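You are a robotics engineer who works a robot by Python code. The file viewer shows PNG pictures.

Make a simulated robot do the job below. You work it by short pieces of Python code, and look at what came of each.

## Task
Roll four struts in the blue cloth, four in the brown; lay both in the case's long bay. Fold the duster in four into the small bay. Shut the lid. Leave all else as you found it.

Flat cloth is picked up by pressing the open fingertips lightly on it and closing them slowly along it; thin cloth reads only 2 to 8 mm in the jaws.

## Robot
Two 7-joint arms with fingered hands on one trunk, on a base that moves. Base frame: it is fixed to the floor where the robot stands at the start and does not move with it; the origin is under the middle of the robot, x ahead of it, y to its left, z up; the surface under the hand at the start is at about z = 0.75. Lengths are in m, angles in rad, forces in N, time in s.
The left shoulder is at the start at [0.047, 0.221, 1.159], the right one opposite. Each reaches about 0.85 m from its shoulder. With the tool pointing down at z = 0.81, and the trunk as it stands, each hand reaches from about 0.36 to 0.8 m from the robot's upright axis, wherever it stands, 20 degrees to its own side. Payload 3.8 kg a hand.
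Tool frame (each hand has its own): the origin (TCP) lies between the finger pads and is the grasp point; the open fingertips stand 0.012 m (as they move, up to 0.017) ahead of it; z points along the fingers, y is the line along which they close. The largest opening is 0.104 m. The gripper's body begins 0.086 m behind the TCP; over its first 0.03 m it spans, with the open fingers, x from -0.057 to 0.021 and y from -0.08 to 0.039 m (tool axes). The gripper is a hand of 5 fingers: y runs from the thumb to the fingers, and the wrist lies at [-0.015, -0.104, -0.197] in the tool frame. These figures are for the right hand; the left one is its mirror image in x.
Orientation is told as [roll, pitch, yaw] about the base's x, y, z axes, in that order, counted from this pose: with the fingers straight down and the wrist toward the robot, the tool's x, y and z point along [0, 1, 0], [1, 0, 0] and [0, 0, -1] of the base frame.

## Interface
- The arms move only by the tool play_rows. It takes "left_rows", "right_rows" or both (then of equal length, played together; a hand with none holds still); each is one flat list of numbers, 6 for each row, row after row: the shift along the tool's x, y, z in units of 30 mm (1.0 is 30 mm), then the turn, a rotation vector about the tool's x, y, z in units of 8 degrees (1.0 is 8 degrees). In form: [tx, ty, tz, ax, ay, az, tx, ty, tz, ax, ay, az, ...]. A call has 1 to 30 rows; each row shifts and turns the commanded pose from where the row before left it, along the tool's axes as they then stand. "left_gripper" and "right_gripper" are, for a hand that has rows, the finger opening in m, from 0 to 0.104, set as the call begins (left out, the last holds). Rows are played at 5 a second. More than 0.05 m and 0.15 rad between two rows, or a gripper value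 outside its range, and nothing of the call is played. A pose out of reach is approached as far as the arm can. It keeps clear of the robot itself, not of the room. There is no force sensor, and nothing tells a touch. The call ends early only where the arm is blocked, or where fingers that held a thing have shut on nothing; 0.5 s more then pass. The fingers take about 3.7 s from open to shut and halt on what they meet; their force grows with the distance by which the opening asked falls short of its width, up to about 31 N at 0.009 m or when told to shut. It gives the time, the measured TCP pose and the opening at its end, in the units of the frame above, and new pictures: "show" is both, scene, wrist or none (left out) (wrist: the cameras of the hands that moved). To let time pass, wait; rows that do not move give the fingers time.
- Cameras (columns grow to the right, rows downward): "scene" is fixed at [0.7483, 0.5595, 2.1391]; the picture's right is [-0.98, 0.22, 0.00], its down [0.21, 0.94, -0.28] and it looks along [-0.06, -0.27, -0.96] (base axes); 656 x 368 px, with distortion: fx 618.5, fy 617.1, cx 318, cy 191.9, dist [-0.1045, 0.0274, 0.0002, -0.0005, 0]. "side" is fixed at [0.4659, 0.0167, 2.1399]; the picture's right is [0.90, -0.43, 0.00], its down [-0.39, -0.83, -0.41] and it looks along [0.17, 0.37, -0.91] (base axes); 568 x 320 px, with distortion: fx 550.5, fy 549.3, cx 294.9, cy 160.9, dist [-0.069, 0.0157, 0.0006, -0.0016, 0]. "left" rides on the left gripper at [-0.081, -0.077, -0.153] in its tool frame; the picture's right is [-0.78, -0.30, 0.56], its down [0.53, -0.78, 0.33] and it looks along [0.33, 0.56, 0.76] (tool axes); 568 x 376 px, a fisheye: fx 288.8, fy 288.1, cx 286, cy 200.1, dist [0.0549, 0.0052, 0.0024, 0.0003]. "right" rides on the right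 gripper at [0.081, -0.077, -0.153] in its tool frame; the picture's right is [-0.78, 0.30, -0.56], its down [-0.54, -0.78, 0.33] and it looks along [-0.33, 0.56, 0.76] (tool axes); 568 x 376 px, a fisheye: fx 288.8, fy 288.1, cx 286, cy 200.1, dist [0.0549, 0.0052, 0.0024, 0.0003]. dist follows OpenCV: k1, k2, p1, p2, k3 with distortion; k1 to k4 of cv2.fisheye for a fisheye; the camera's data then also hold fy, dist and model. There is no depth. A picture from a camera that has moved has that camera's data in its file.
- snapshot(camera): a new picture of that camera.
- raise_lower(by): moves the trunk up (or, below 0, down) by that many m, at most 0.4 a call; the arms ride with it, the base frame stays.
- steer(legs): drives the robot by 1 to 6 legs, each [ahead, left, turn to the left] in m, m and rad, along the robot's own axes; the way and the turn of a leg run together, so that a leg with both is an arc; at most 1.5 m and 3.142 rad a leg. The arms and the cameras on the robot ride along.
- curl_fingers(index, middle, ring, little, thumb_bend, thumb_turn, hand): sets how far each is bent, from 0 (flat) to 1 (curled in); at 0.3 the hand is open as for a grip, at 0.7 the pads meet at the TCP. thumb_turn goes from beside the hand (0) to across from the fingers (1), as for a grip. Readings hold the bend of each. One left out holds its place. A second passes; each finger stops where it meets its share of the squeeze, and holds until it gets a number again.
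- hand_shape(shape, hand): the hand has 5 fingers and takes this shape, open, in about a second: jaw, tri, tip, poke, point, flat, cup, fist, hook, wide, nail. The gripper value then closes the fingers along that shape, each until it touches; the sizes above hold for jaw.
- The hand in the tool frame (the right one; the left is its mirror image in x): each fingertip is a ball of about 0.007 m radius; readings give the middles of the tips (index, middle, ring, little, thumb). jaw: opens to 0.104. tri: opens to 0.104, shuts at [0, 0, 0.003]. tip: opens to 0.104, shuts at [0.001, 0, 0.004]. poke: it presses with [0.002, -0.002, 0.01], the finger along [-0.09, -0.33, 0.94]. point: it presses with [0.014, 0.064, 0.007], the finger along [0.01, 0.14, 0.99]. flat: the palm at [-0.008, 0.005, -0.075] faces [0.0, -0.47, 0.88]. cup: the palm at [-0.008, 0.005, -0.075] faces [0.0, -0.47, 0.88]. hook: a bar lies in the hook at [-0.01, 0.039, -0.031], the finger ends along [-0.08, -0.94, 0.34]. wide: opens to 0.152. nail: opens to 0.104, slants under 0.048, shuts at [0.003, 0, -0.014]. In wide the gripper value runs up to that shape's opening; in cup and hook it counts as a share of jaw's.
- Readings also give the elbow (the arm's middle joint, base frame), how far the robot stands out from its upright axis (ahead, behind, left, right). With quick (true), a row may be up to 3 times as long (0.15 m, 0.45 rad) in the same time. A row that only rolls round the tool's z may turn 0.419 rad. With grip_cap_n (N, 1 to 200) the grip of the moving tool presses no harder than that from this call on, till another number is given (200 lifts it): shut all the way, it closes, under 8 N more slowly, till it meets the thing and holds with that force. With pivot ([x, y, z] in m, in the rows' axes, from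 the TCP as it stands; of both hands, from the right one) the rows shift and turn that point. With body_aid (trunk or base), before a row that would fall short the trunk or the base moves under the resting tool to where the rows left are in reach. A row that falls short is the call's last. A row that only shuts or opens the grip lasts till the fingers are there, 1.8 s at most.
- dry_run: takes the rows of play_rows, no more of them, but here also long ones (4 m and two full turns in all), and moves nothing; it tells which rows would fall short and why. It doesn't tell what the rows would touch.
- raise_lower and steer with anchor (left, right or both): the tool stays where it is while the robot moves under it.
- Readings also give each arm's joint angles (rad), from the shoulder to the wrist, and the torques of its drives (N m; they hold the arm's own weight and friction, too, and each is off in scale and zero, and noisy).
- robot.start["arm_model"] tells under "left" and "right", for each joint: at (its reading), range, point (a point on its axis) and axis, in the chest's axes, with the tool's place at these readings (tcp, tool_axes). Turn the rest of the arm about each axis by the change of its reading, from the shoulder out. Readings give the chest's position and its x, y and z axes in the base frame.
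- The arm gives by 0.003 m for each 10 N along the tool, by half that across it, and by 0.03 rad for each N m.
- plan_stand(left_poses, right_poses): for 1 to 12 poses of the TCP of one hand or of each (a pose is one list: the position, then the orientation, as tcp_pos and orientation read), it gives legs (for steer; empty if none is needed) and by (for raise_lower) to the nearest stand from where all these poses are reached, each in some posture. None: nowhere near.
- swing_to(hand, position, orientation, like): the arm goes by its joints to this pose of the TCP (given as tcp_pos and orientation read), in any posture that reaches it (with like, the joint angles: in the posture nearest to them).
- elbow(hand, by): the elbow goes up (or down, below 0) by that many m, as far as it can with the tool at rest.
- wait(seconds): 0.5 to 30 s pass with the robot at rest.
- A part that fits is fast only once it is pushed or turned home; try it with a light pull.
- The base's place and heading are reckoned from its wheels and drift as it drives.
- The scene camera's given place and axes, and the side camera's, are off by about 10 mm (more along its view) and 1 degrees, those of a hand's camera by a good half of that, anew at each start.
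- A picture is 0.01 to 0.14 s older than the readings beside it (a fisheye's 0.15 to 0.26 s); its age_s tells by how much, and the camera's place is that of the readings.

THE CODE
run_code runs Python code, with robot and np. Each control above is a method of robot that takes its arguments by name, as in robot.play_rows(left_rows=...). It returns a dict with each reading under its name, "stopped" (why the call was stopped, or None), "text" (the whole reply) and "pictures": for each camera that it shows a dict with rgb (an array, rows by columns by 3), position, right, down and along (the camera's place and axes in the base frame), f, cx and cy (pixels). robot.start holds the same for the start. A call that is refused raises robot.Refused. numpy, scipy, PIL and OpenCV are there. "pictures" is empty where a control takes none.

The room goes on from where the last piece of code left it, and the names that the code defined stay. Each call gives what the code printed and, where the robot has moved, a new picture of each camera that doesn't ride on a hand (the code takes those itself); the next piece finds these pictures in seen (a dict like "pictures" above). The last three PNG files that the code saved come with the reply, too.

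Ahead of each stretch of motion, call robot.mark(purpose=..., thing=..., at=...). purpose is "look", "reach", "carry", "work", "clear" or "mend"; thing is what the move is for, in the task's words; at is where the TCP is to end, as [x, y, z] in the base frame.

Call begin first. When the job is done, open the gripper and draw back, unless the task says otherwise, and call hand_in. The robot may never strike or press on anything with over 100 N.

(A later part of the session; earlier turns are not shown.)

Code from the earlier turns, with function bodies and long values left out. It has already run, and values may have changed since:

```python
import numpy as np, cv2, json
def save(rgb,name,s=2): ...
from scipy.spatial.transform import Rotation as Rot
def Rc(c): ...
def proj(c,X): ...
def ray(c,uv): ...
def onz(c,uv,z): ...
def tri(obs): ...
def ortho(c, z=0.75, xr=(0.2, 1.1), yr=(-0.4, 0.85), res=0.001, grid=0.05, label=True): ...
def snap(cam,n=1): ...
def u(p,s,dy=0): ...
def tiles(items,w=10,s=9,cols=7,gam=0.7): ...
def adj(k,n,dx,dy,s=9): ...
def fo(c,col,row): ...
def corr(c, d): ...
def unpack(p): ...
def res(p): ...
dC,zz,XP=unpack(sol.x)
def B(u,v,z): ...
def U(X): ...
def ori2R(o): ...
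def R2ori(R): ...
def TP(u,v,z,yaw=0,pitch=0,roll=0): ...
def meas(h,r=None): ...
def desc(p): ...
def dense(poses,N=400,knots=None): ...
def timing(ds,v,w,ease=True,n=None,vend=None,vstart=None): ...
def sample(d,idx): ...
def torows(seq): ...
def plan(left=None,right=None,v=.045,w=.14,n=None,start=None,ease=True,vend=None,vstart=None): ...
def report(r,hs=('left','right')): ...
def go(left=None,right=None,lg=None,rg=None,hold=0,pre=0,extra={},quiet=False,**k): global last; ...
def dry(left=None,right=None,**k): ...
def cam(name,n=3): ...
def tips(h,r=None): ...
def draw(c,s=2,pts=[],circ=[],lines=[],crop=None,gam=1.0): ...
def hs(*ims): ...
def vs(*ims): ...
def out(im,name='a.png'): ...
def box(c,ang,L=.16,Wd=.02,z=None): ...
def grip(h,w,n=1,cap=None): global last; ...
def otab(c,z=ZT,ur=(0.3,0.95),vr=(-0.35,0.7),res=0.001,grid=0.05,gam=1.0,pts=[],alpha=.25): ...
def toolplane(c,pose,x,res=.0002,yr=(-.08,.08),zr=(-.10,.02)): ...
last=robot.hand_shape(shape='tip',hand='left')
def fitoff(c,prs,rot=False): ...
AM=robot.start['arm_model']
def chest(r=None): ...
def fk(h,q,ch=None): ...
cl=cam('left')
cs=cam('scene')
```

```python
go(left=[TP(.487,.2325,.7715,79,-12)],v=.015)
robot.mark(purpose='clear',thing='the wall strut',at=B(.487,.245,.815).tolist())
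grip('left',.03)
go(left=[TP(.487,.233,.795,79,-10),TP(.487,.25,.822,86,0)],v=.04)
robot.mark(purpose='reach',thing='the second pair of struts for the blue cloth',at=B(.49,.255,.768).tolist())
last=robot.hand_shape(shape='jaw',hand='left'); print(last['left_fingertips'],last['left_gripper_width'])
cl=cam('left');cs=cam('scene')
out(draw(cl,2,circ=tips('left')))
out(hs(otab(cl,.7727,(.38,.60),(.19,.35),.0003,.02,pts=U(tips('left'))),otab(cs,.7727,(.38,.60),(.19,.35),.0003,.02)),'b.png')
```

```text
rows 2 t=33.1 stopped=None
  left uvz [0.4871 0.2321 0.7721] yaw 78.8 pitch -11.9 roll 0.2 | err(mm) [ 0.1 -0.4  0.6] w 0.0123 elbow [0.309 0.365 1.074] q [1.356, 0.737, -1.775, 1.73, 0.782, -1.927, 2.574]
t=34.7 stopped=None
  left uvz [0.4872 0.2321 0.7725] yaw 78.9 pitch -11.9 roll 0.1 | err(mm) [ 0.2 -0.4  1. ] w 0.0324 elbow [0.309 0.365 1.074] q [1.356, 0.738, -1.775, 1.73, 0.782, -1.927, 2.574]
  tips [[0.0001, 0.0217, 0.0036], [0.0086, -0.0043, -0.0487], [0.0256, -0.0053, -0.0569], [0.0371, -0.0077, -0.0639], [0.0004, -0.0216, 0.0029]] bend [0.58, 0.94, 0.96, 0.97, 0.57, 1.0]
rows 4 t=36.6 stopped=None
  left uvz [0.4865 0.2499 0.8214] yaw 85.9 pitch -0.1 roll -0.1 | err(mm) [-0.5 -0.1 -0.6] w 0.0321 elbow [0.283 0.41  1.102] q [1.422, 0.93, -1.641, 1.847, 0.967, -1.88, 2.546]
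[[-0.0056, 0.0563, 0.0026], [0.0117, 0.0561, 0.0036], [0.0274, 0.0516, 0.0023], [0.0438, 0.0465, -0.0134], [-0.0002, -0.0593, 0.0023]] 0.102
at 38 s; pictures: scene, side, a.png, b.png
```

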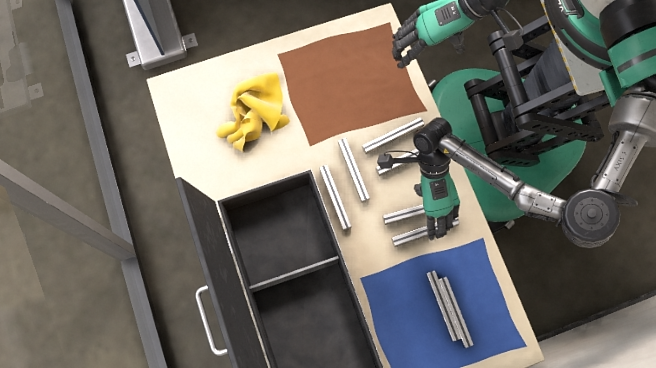

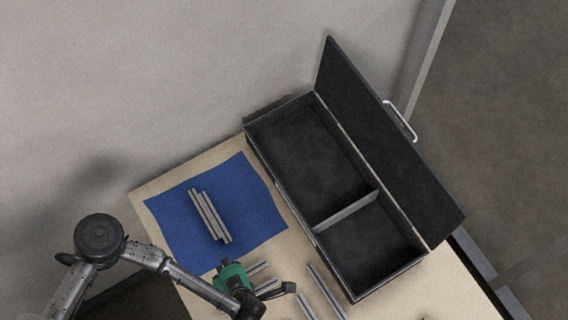

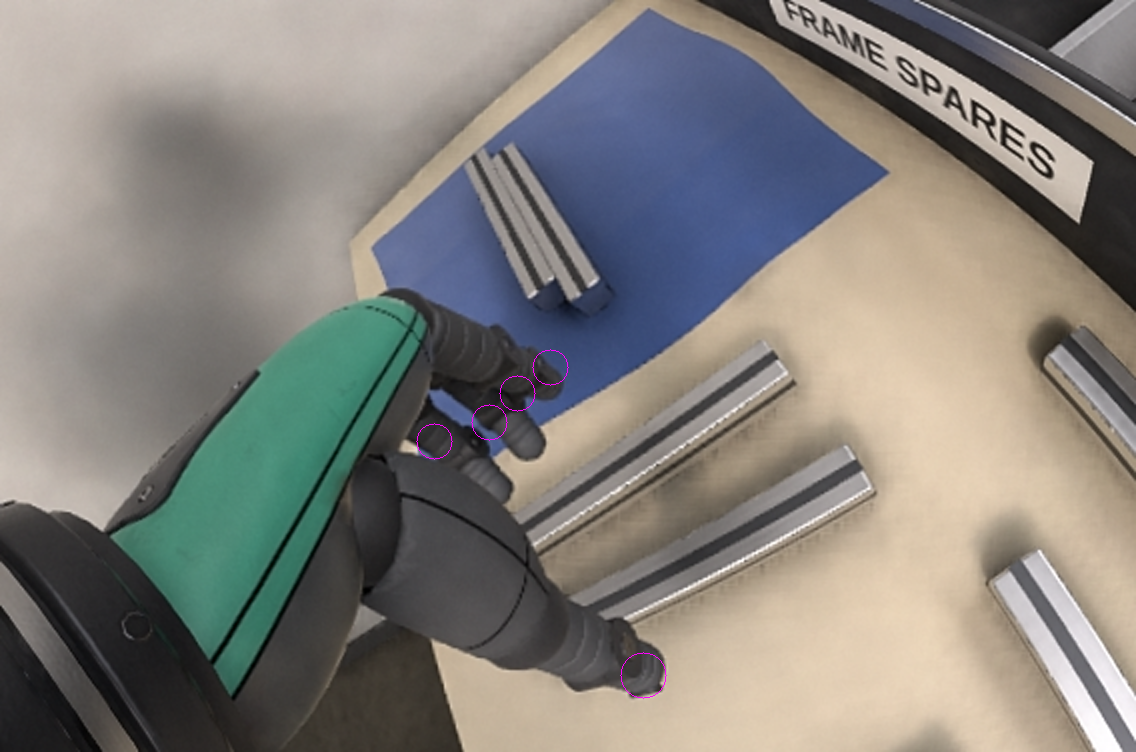

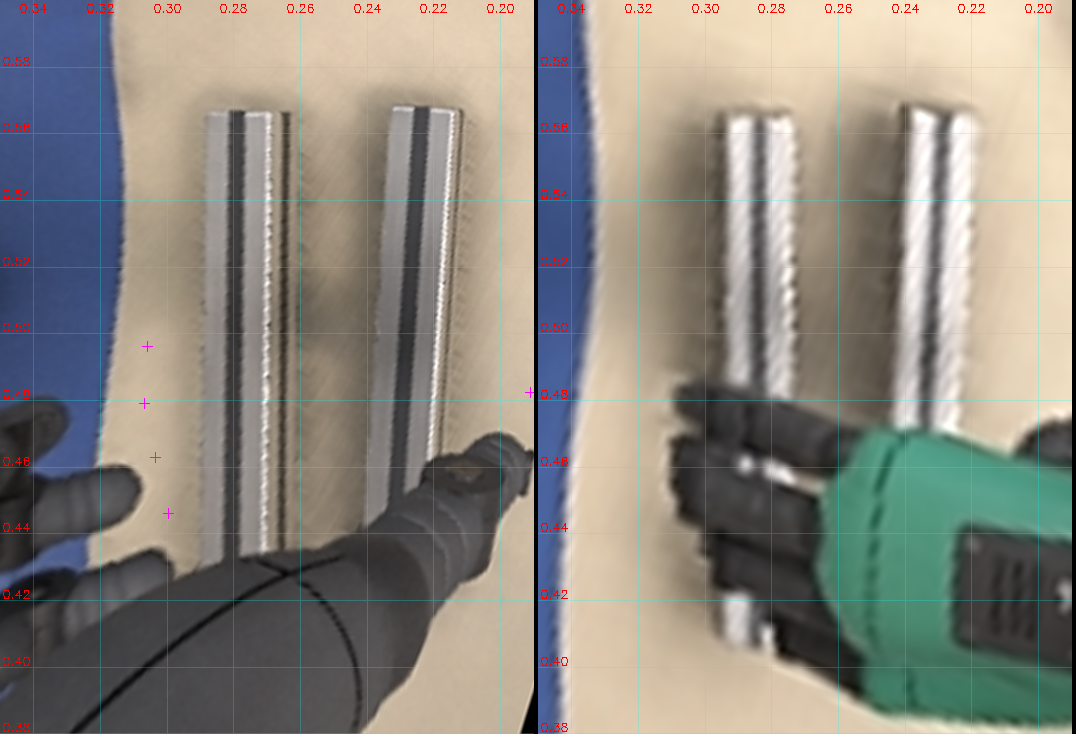

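```python
go(left=[TP(.490,.2535,.795,87,0),TP(.490,.2535,.7685,87,0)],lg=.088,v=.02)
grip('left',0.0,cap=22)
cl=cam('left');cs=cam('scene')
out(draw(cl,2,circ=tips('left')))
out(hs(otab(cl,.7727,(.38,.60),(.19,.35),.0003,.02,pts=U(tips('left'))),otab(cs,.7727,(.38,.60),(.19,.35),.0003,.02),otab(cs,.775,(.44,.56),(.35,.58),.0003,.02)),'b.png')
```

```text
rows 4 t=39.0 stopped=None
  left uvz [0.4901 0.2543 0.7684] yaw 86.8 pitch -0.2 roll -0.1 | err(mm) [ 0.1  0.8 -0.1] w 0.0912 elbow [0.286 0.398 1.08 ] q [1.33, 0.88, -1.665, 1.733, 0.906, -1.787, 2.564]
t=44.5 stopped=None
  left uvz [0.49   0.254  0.7691] yaw 87.1 pitch -0.3 roll 0.0 | err(mm) [0.  0.5 0.6] w 0.0438 elbow [0.286 0.398 1.08 ] q [1.332, 0.878, -1.665, 1.733, 0.908, -1.791, 2.566]
  tips [[-0.0048, 0.0334, 0.0061], [0.0113, 0.0262, 0.006], [0.0266, 0.0272, 0.0007], [0.0431, 0.0308, -0.0111], [-0.0014, -0.0214, 0.002]] bend [0.49, 0.54, 0.55, 0.53, 0.58, 1.0]
at 45 s; pictures: scene, side, a.png, b.png
```

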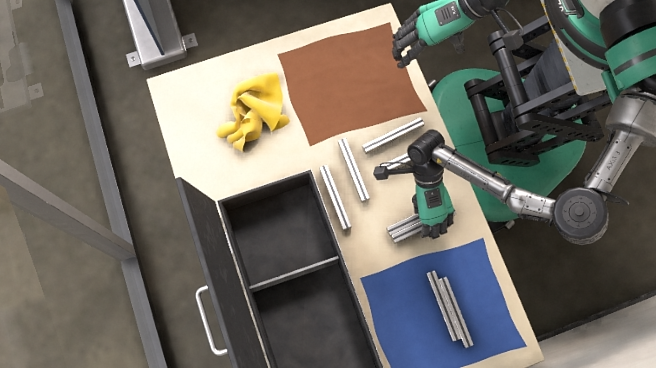

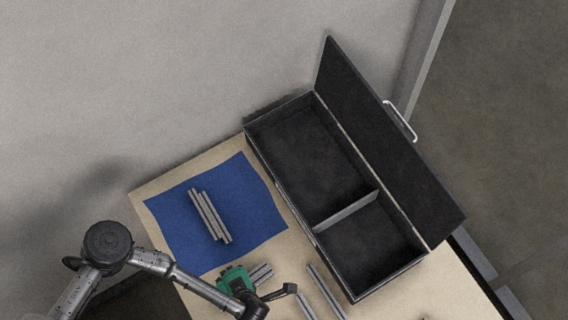

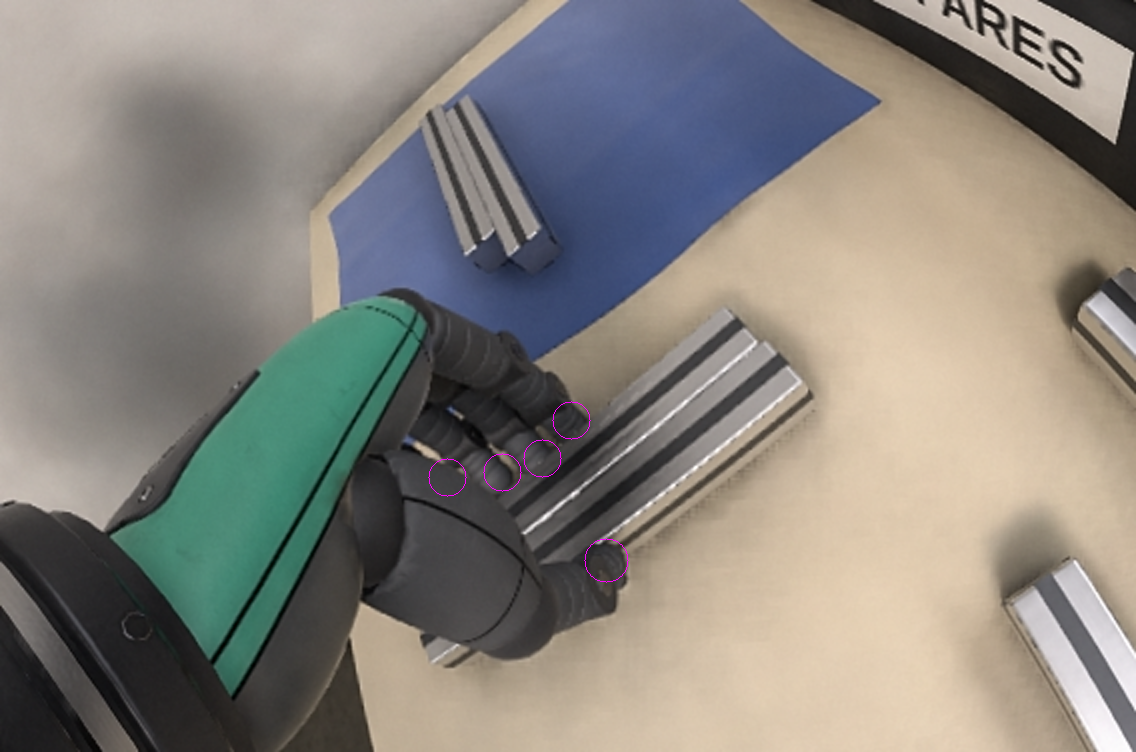

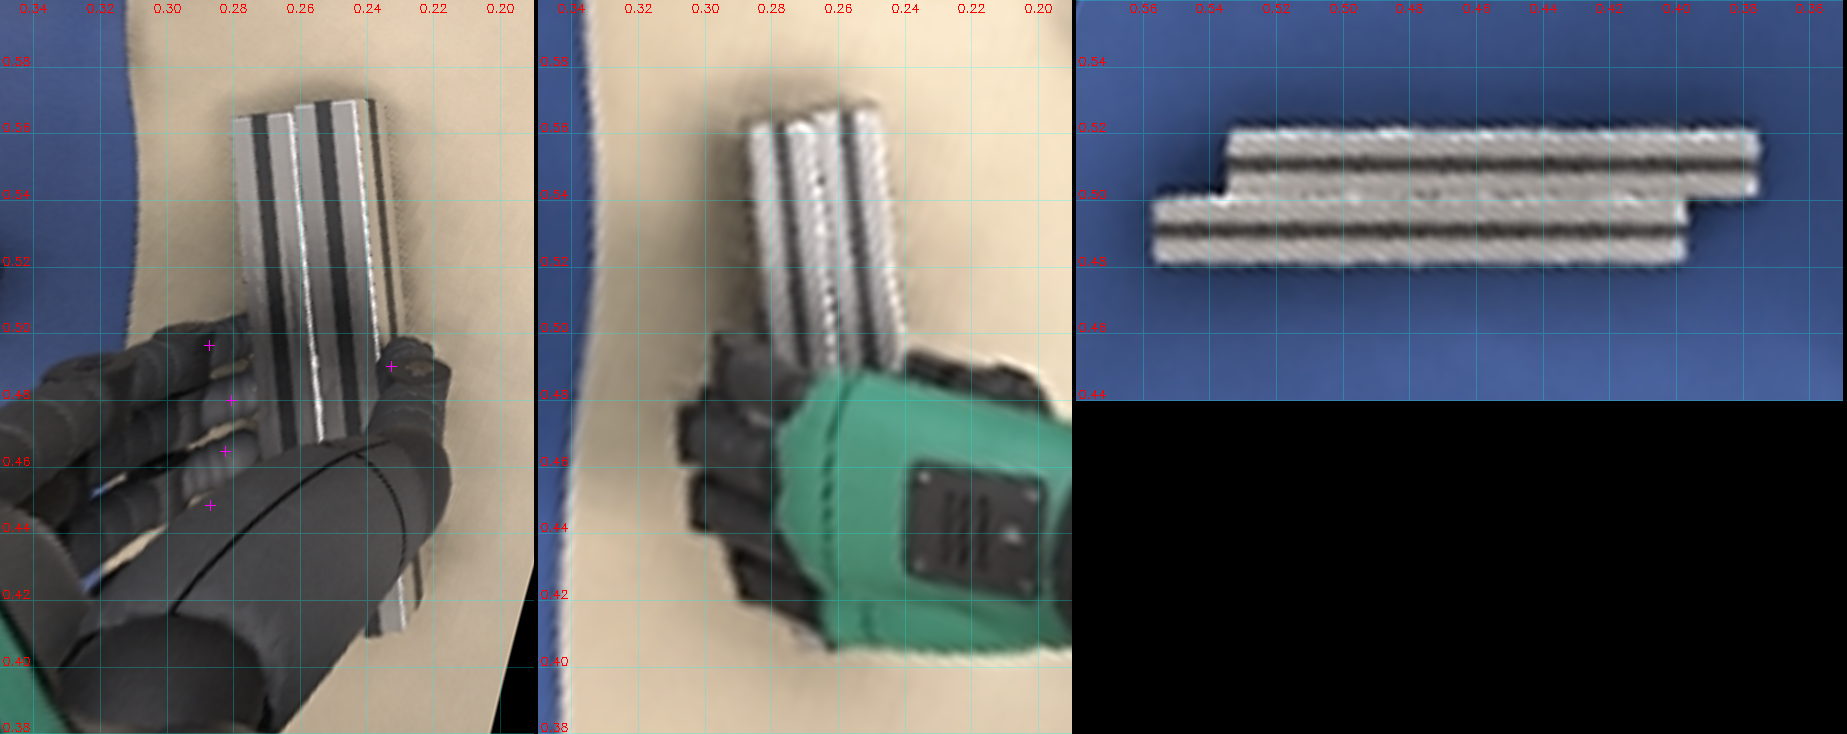

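```python
robot.mark(purpose='carry',thing='the second pair onto the first, on the blue cloth',at=B(.5,.465,.792).tolist())
go(left=[TP(.490,.256,.795,85,0)],v=.015)
print(last['left_fingertips'])
cl=cam('left');cs=cam('scene')
out(draw(cl,2,circ=tips('left')))
out(hs(otab(cl,.7727+.0265,(.38,.60),(.19,.35),.0003,.02,pts=U(tips('left'))),otab(cs,.7727+.0265,(.38,.60),(.19,.35),.0003,.02)),'b.png')
```

```text
rows 3 t=46.5 stopped=None
  left uvz [0.4902 0.2566 0.795 ] yaw 85.0 pitch -0.1 roll 0.1 | err(mm) [0.2 0.6 0. ] w 0.0432 elbow [0.283 0.408 1.094] q [1.391, 0.92, -1.674, 1.799, 0.93, -1.813, 2.529]
[[-0.0048, 0.0334, 0.0061], [0.0113, 0.0262, 0.006], [0.0279, 0.0266, -0.0007], [0.0431, 0.0308, -0.0111], [0.0012, -0.0204, 0.0038]]
at 47 s; pictures: scene, side, a.png, b.png
```

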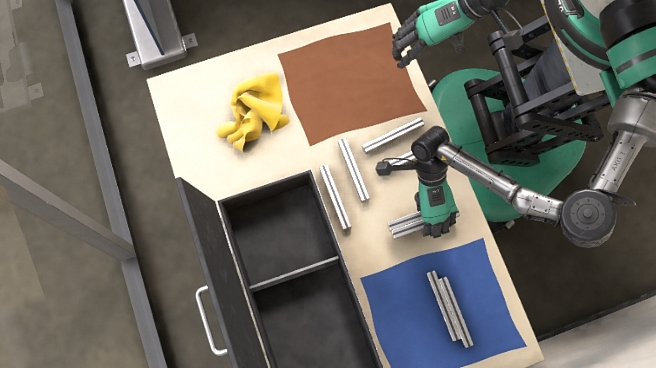

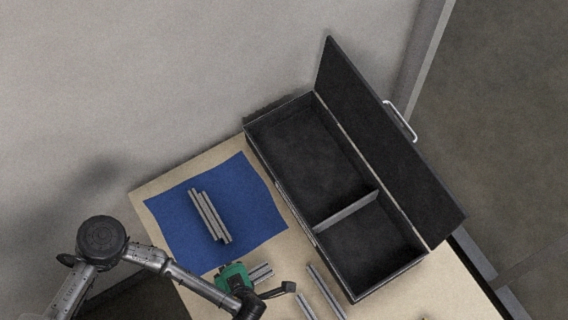

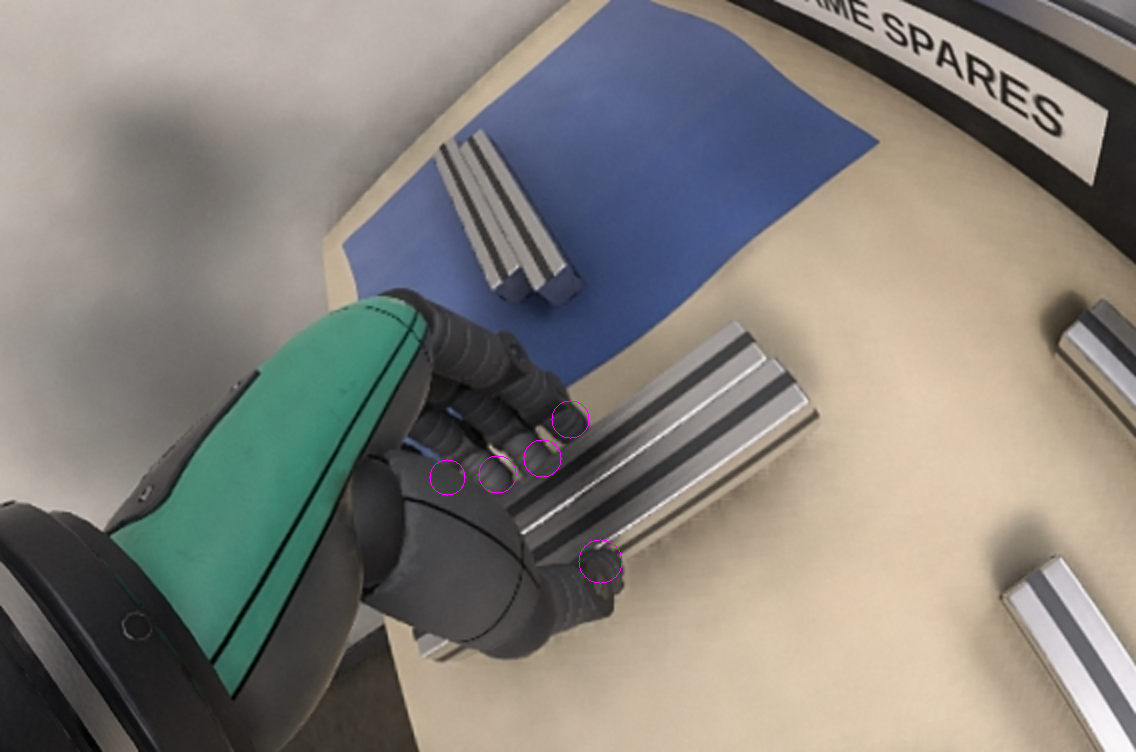

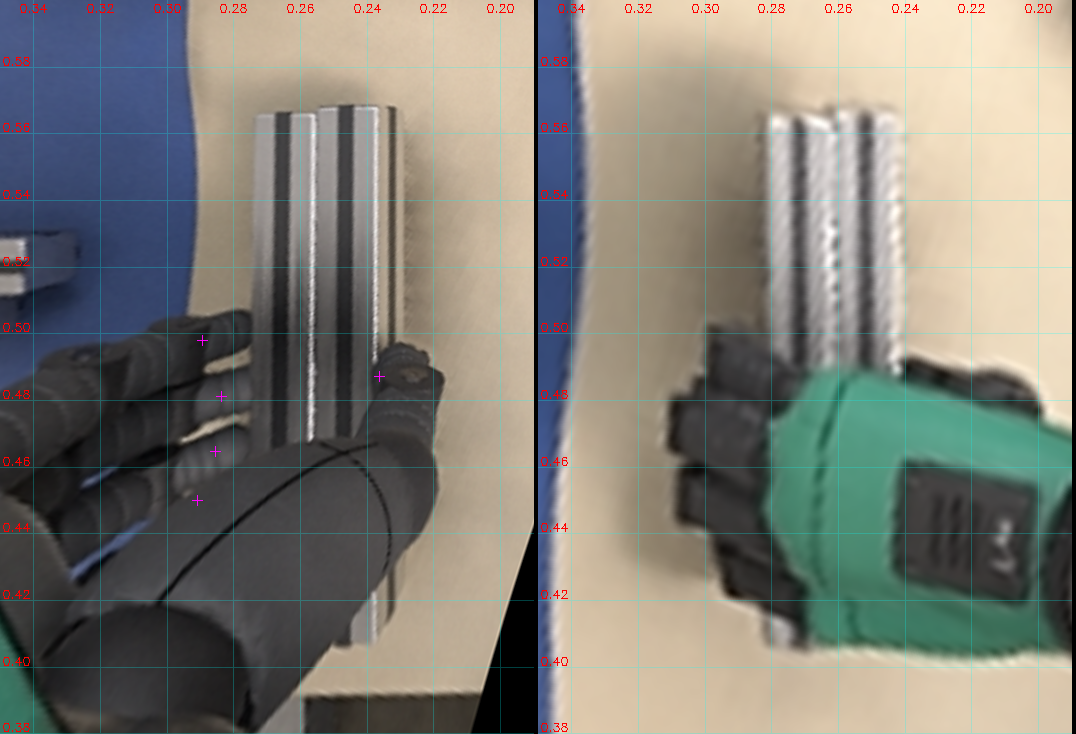

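```python
go(left=[TP(.492,.29,.825,70,0),TP(.498,.41,.83,20,0),TP(.4995,.4615,.804,-5,0)],v=.04,w=.125)
print(last['left_fingertips'])
cl=cam('left');cs=cam('scene')
out(draw(cl,2,circ=tips('left')))
out(vs(hs(otab(cl,.7727+.0355,(.45,.55),(.35,.58),.0003,.02,pts=U(tips('left'))),otab(cs,.7727+.0355,(.45,.55),(.35,.58),.0003,.02)),hs(otab(cl,.775,(.45,.55),(.35,.58),.0003,.02),otab(cs,.775,(.45,.55),(.35,.58),.0003,.02))),'b.png')
```

```text
rows 14 t=52.1 stopped=None
  left uvz [0.4994 0.4619 0.8036] yaw -5.1 pitch -0.1 roll -0.1 | err(mm) [-0.1  0.4 -0.4] w 0.0273 elbow [0.105 0.507 1.154] q [1.34, 1.658, -1.691, 1.71, 1.428, -0.447, 0.159]
[[-0.0049, 0.0326, 0.0061], [0.0111, 0.0261, 0.0052], [0.0279, 0.0266, -0.0007], [0.0428, 0.0303, -0.0122], [0.0004, -0.0227, 0.0027]]
at 52 s; pictures: scene, side, a.png, b.png
```

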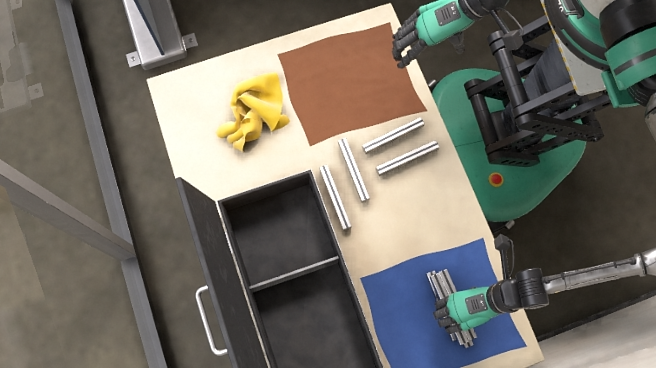

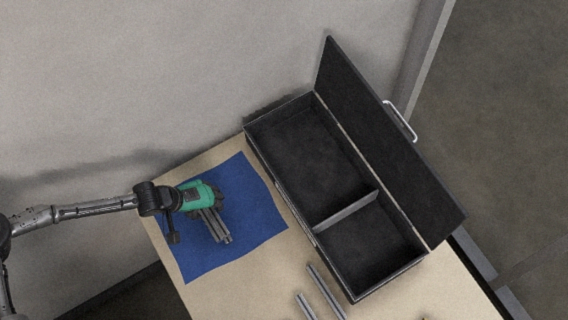

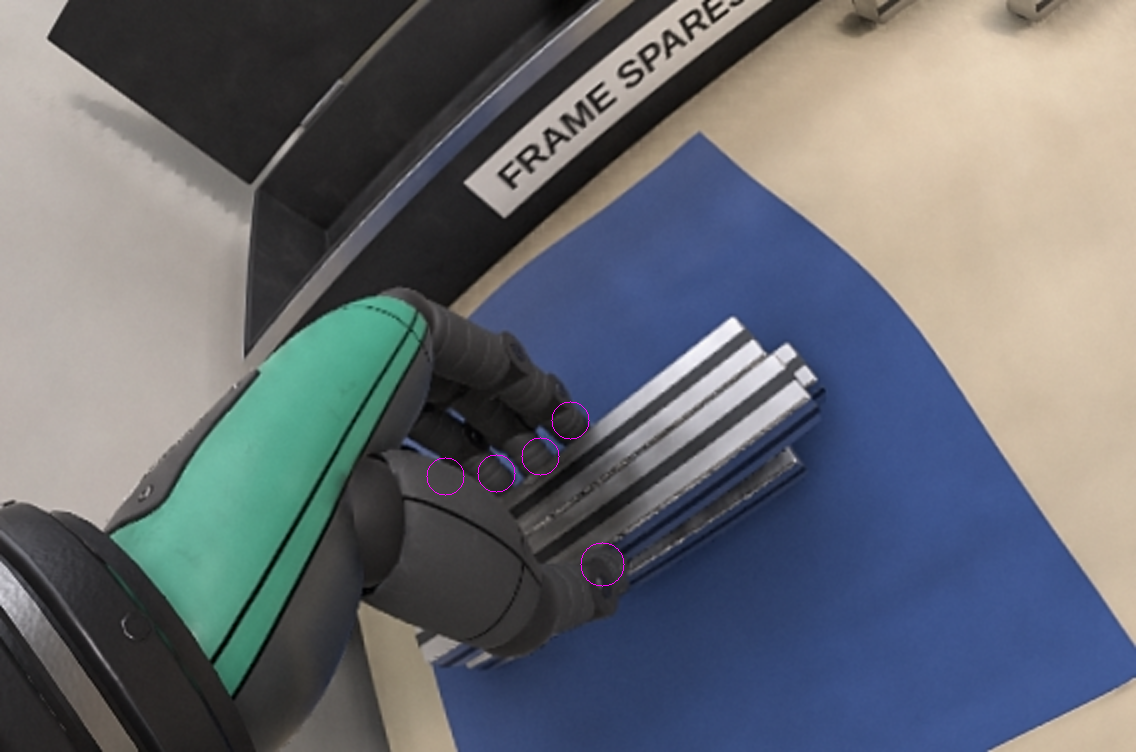

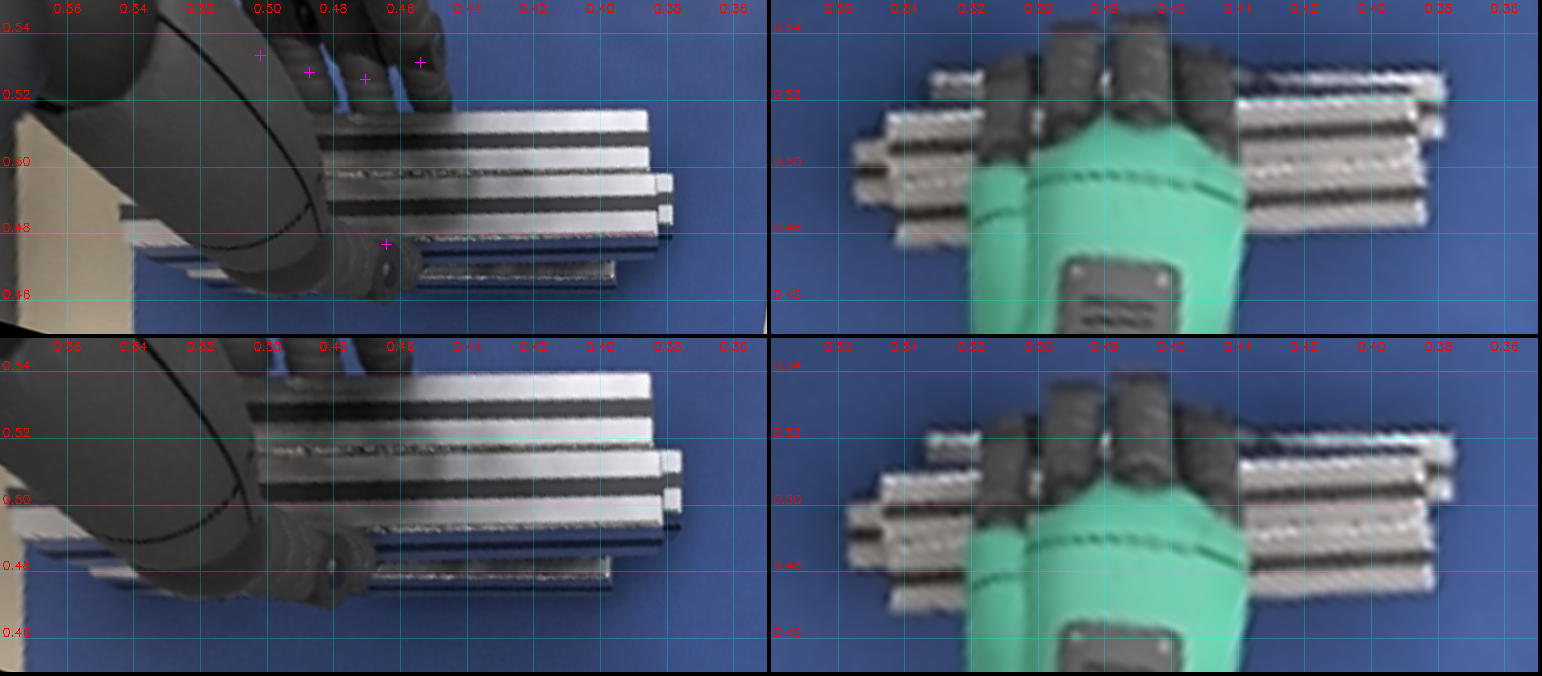

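```python
go(left=[TP(.5015,.4615,.7905,-6.7,0)],v=.008)
robot.mark(purpose='clear',thing='the stacked struts on the blue cloth',at=B(.49,.4615,.83).tolist())
grip('left',.058)
go(left=[TP(.5015,.4615,.815,-6,0),TP(.47,.463,.825,-3,0)],v=.03)
cl=cam('left');cs=cam('scene')
out(draw(cl,2,circ=tips('left')))
out(hs(otab(cl,.795,(.45,.55),(.35,.58),.0003,.02),otab(cs,.795,(.45,.55),(.35,.58),.0003,.02)),'b.png')
```

```text
rows 2 t=55.3 stopped=None
  left uvz [0.5014 0.4618 0.7904] yaw -6.9 pitch -0.1 roll -0.1 | err(mm) [-0.1  0.3 -0.1] w 0.0276 elbow [0.112 0.505 1.15 ] q [1.321, 1.628, -1.707, 1.67, 1.485, -0.41, 0.082]
t=56.9 stopped=None
  left uvz [0.5012 0.4622 0.791 ] yaw -6.7 pitch -0.1 roll -0.1 | err(mm) [-0.3  0.7  0.5] w 0.0582 elbow [0.112 0.505 1.15 ] q [1.321, 1.63, -1.705, 1.672, 1.484, -0.41, 0.084]
  tips [[-0.0058, 0.0359, 0.0039], [0.0108, 0.0369, 0.0042], [0.0278, 0.0377, 0.001], [0.0424, 0.0381, -0.0102], [0.0, -0.0365, 0.0029]] bend [0.47, 0.48, 0.47, 0.47, 0.48, 1.0]
rows 4 t=58.2 stopped=None
  left uvz [0.4703 0.4626 0.8259] yaw -3.2 pitch 0.2 roll 0.1 | err(mm) [ 0.3 -0.4  0.9] w 0.0576 elbow [0.07  0.508 1.162] q [1.445, 1.784, -1.751, 1.847, 1.344, -0.51, 0.239]
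at 58 s; pictures: scene, side, a.png, b.png
```

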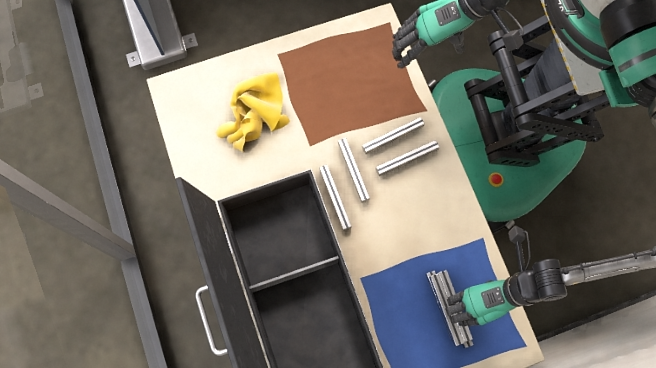

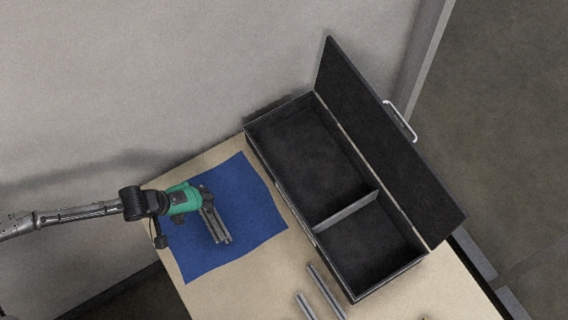

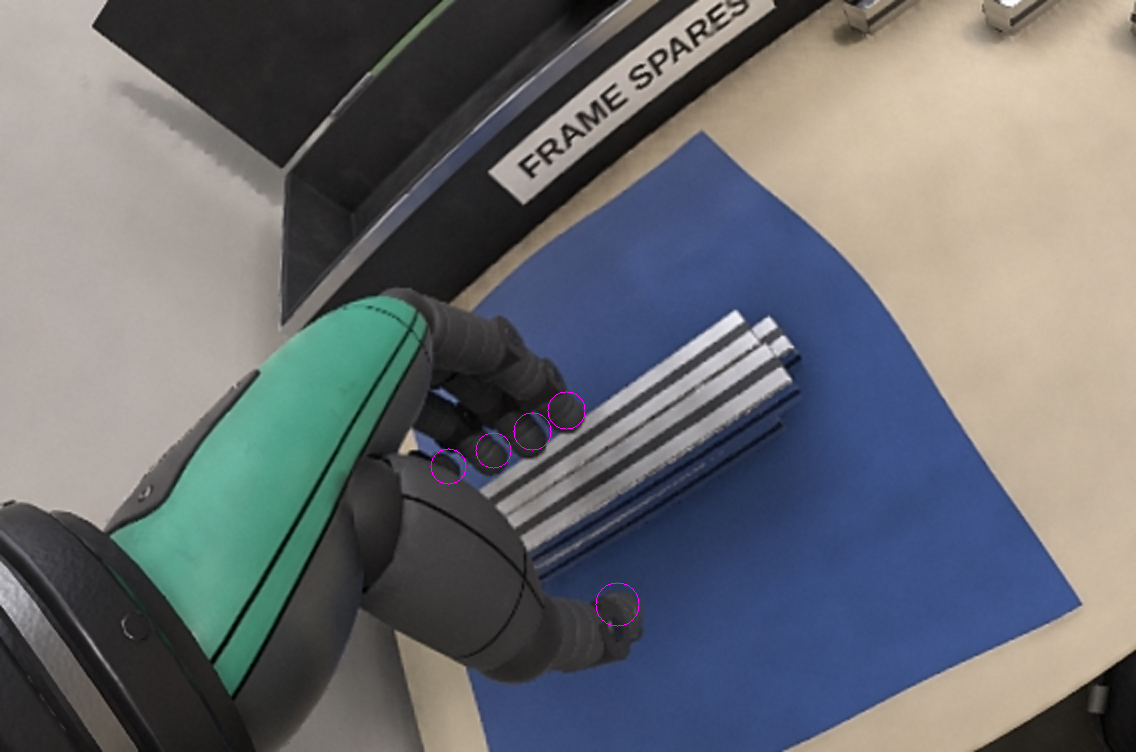

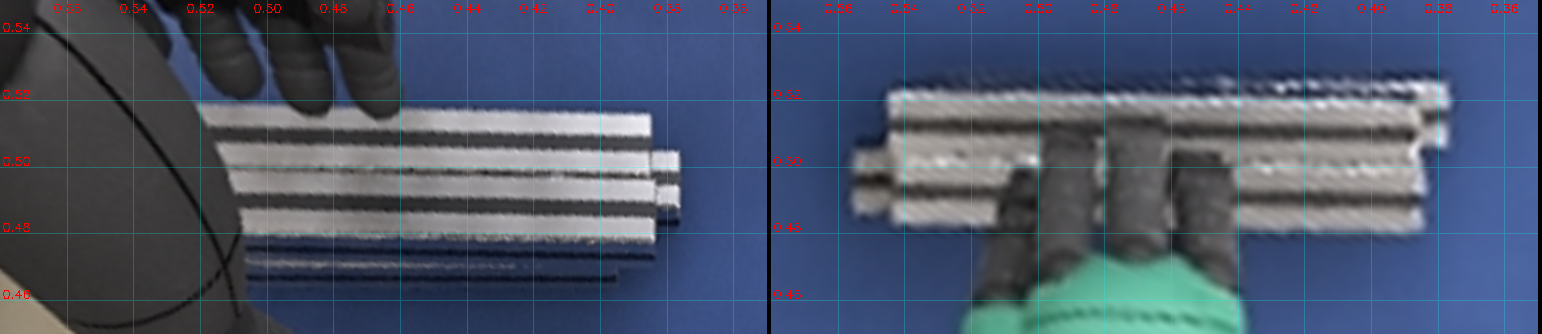

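```python
robot.mark(purpose='reach',thing='near edge of the blue cloth',at=B(.391,.46,.763).tolist())
go(left=[TP(.42,.461,.815,-1,-2),TP(.391,.460,.778,0,-4)],lg=.026,v=.025,hold=2)
print(last['left_fingertips'],last['left_joint torques']); print(U(tips('left')))
cl=cam('left');cs=cam('scene')
out(draw(cl,2,circ=tips('left')))
out(hs(otab(cl,.7545,(.32,.50),(.32,.56),.0003,.02,pts=U(tips('left'))),otab(cs,.7545,(.32,.50),(.32,.62),.0003,.02)),'b.png')
```

```text
rows 7 t=60.0 stopped=None
  left uvz [0.3908 0.4604 0.7789] yaw -0.0 pitch -4.0 roll 0.0 | err(mm) [-0.2  0.4  0.9] w 0.0255 elbow [0.009 0.502 1.165] q [1.484, 1.976, -2.025, 2.021, 0.826, -0.279, 0.654]
[[-0.0065, 0.0199, 0.004], [0.0108, 0.0199, 0.0039], [0.0283, 0.0216, 0.0003], [0.0434, 0.0238, -0.0114], [0.0003, -0.0207, 0.0031]] [1.24, 2.33, 6.97, 1.16, -0.12, 0.59, -0.08]
[[0.4109 0.4539 0.7763]
 [0.4109 0.4712 0.7764]
 [0.4124 0.4887 0.7801]
 [0.4137 0.5038 0.7919]
 [0.3703 0.4607 0.7744]]
at 60 s; pictures: scene, side, a.png, b.png
```

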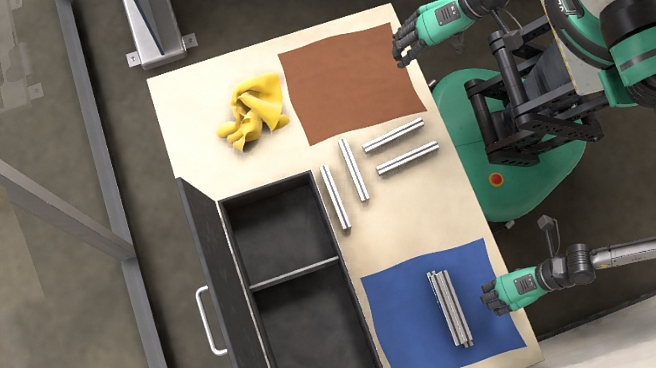

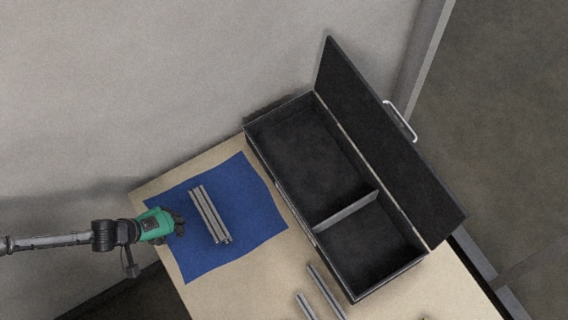

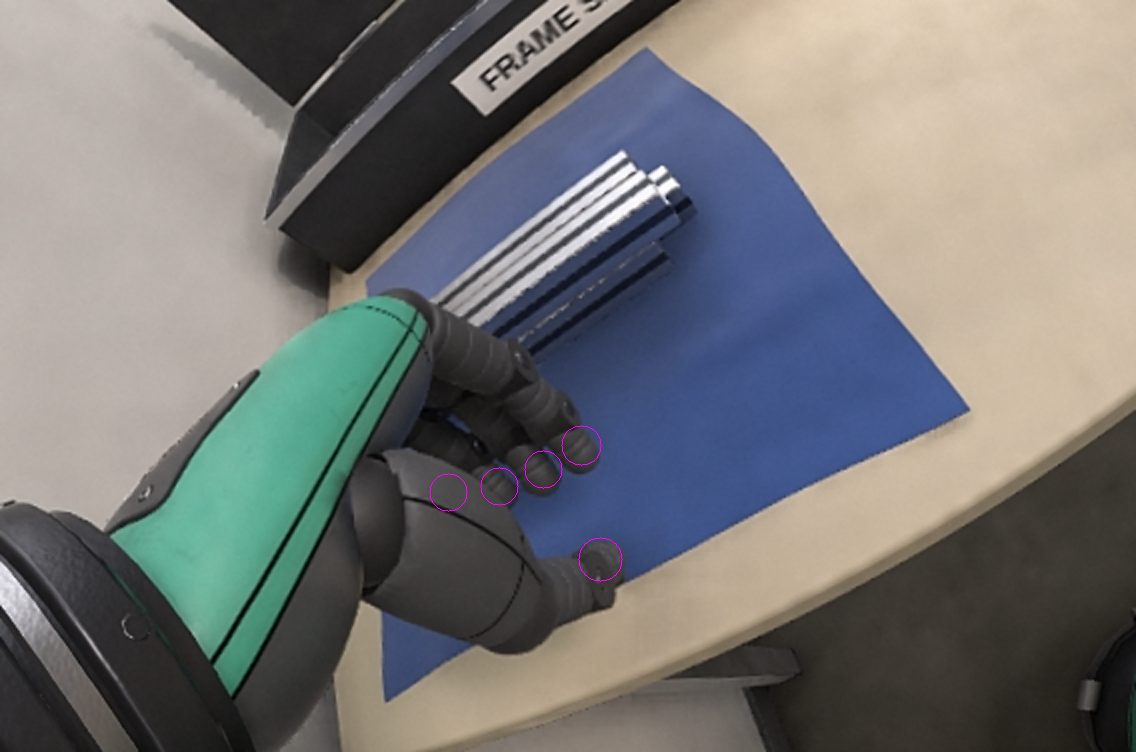

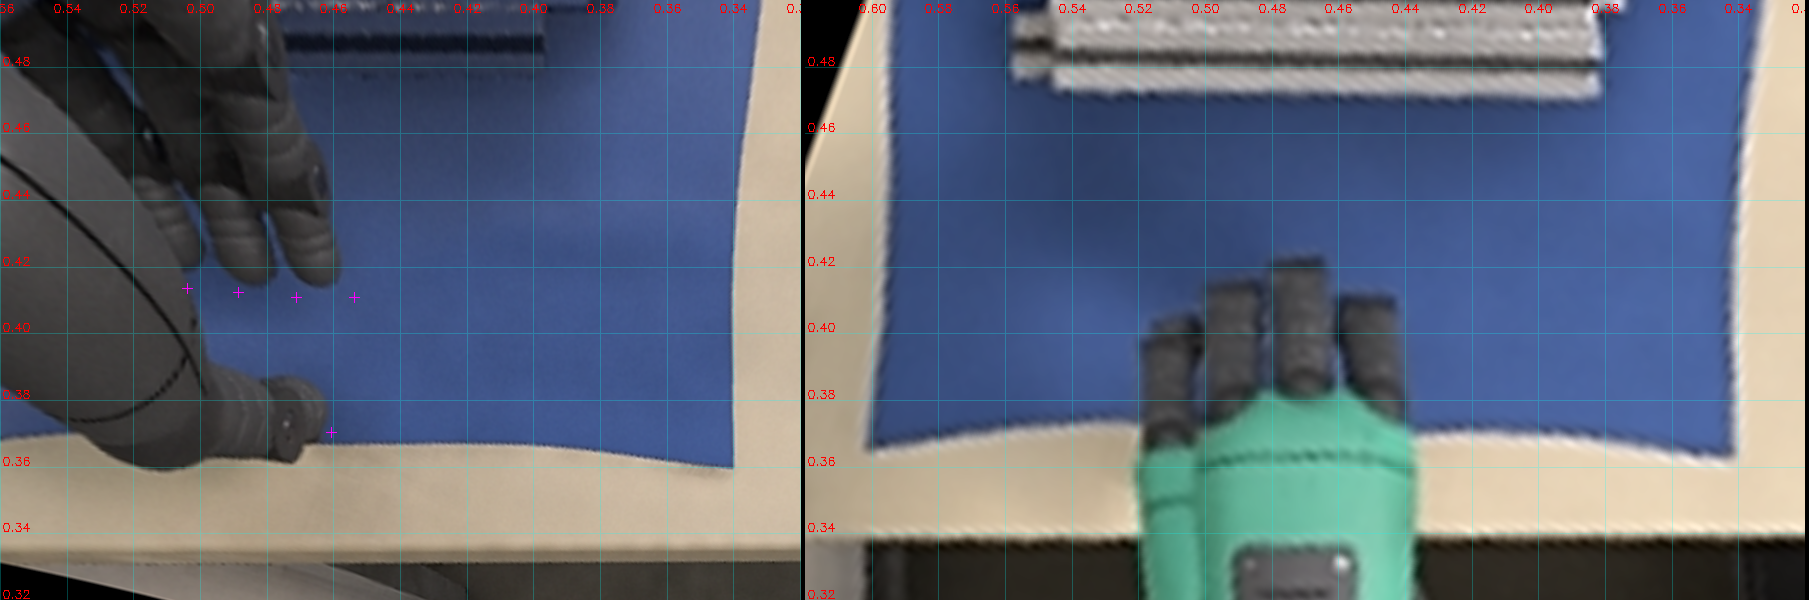

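```python
go(left=[TP(.393,.460,.763,0,-4)],v=.008)
print(last['left_fingertips'],last['left_joint torques']); print(U(tips('left')))
cl=cam('left')
out(draw(cl,4,circ=tips('left'),crop=(180,130,480,376),gam=.8))
```

```text
rows 2 t=60.7 stopped=None
  left uvz [0.3932 0.4607 0.7638] yaw -0.1 pitch -3.9 roll 0.0 | err(mm) [0.2 0.7 0.8] w 0.0252 elbow [0.018 0.503 1.157] q [1.539, 1.944, -2.105, 1.984, 0.75, -0.265, 0.716]
[[-0.0065, 0.0199, 0.004], [0.0108, 0.0199, 0.0039], [0.0283, 0.0216, 0.0003], [0.0434, 0.0238, -0.0114], [0.0003, -0.0207, 0.0031]] [2.19, 1.98, 6.72, 1.51, -0.26, 0.52, -0.01]
[[0.4133 0.4542 0.7612]
 [0.4134 0.4715 0.7613]
 [0.4149 0.489  0.765 ]
 [0.4163 0.504  0.7768]
 [0.3728 0.4611 0.7593]]
at 61 s; pictures: scene, side, a.png
```

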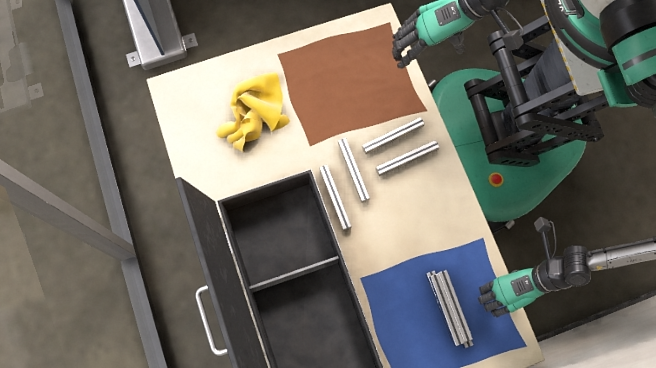

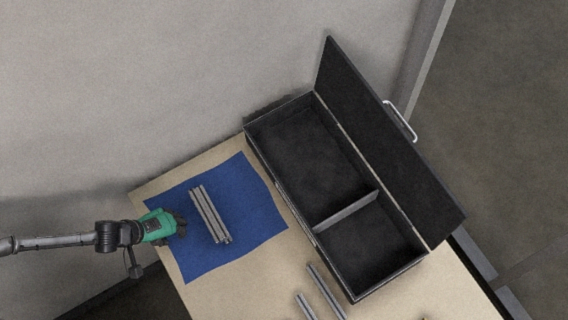

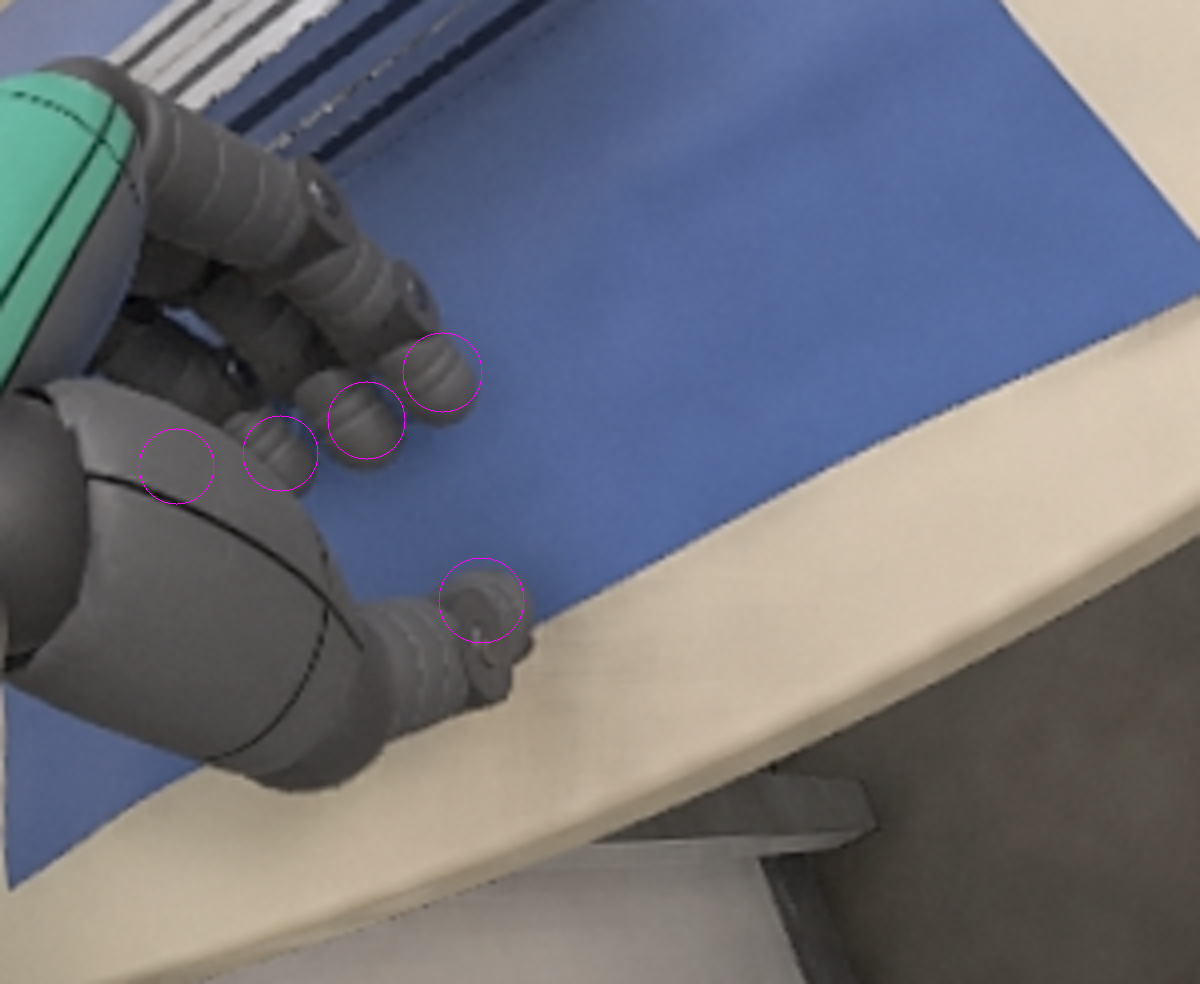

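```python
def colmask(c,col):
    h=cv2.cvtColor(c['rgb'],cv2.COLOR_RGB2HSV)
    if col=='blue': return (h[...,0]>100)&(h[...,0]<125)&(h[...,1]>70)
    if col=='brown': return (h[...,0]<14)&(h[...,1]>80)
    if col=='yellow': return (h[...,0]>17)&(h[...,0]<35)&(h[...,1]>110)
def corner(c,col,X,w=14):
    # intersect the two edge lines near the predicted corner
    q=proj(c,X); m=colmask(c,col).astype(np.uint8); cn,_=cv2.findContours(m,cv2.RETR_LIST,cv2.CHAIN_APPROX_NONE)
    best=min(cn,key=lambda k:np.linalg.norm(k[:,0]-q,axis=1).min()+1000*(len(k)<80))[:,0].astype(float)
    n=len(best); i0=np.argmin(np.linalg.norm(best-q,axis=1)); cand=[(i0+j)%n for j in range(-w,w+1)]
    i=min(cand,key=lambda i:np.linalg.norm(best[(i-8)%n]-best[(i+8)%n])/(np.linalg.norm(best[(i-8)%n]-best[i])+np.linalg.norm(best[(i+8)%n]-best[i])))
    Ls=[]
    for sg in(-1,1):
        pp=best[[(i+sg*j)%n for j in range(2,12)]]; mu=pp.mean(0); Ls.append((mu,np.linalg.svd(pp-mu)[2][0]))
    t=np.linalg.solve(np.c_[Ls[0][1],-Ls[1][1]],Ls[1][0]-Ls[0][0]); return Ls[0][0]+t[0]*Ls[0][1]
prs=[(XP[n],corner(cl,'blue',XP[n])) for n in('blNL','blNR','blFR')]
print([p[1] for p in prs]); print(fitoff(cl,prs)); print(fitoff(cl,prs,True))
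```

```text
[array([182.    , 350.8394]), array([485.3282, 198.9619]), array([315.617 ,  20.5187])]
(array([ 0.0008, -0.0004,  0.0058]), array([ 0. , -0.4, -1.3,  1.3,  2.3, -3.1]))
(array([-0.0003,  0.002 ,  0.0062,  0.0097,  0.0063,  0.0028]), array([ 0.2,  1.1, -1.1, -0.2,  1.5, -1.3,  1.1,  0.7,  0.3]))
at 61 s; pictures: none, as the robot has not moved
```

```python
go(left=[TP(.393,.460,.760,0,-4)],v=.008)
print(last['left_fingertips'],last['left_joint torques']); print(U(tips('left')))
cl2=cam('left')
out(draw(cl2,4,circ=tips('left'),crop=(180,130,480,376),gam=.8))
```

```text
rows 1 t=61.1 stopped=None
  left uvz [0.3936 0.4595 0.762 ] yaw -0.0 pitch -4.0 roll 0.0 | err(mm) [ 0.6 -0.5  2. ] w 0.0255 elbow [0.018 0.503 1.155] q [1.557, 1.941, -2.124, 1.983, 0.731, -0.265, 0.731]
[[-0.0065, 0.0199, 0.004], [0.0108, 0.0199, 0.0039], [0.0283, 0.0216, 0.0003], [0.0434, 0.0238, -0.0114], [0.0003, -0.0207, 0.0031]] [0.63, 0.51, 5.42, 1.37, -0.02, 0.29, -0.13]
[[0.4137 0.4529 0.7594]
 [0.4137 0.4702 0.7595]
 [0.4152 0.4877 0.7632]
 [0.4166 0.5028 0.775 ]
 [0.3732 0.4598 0.7575]]
at 61 s; pictures: scene, side, a.png
```

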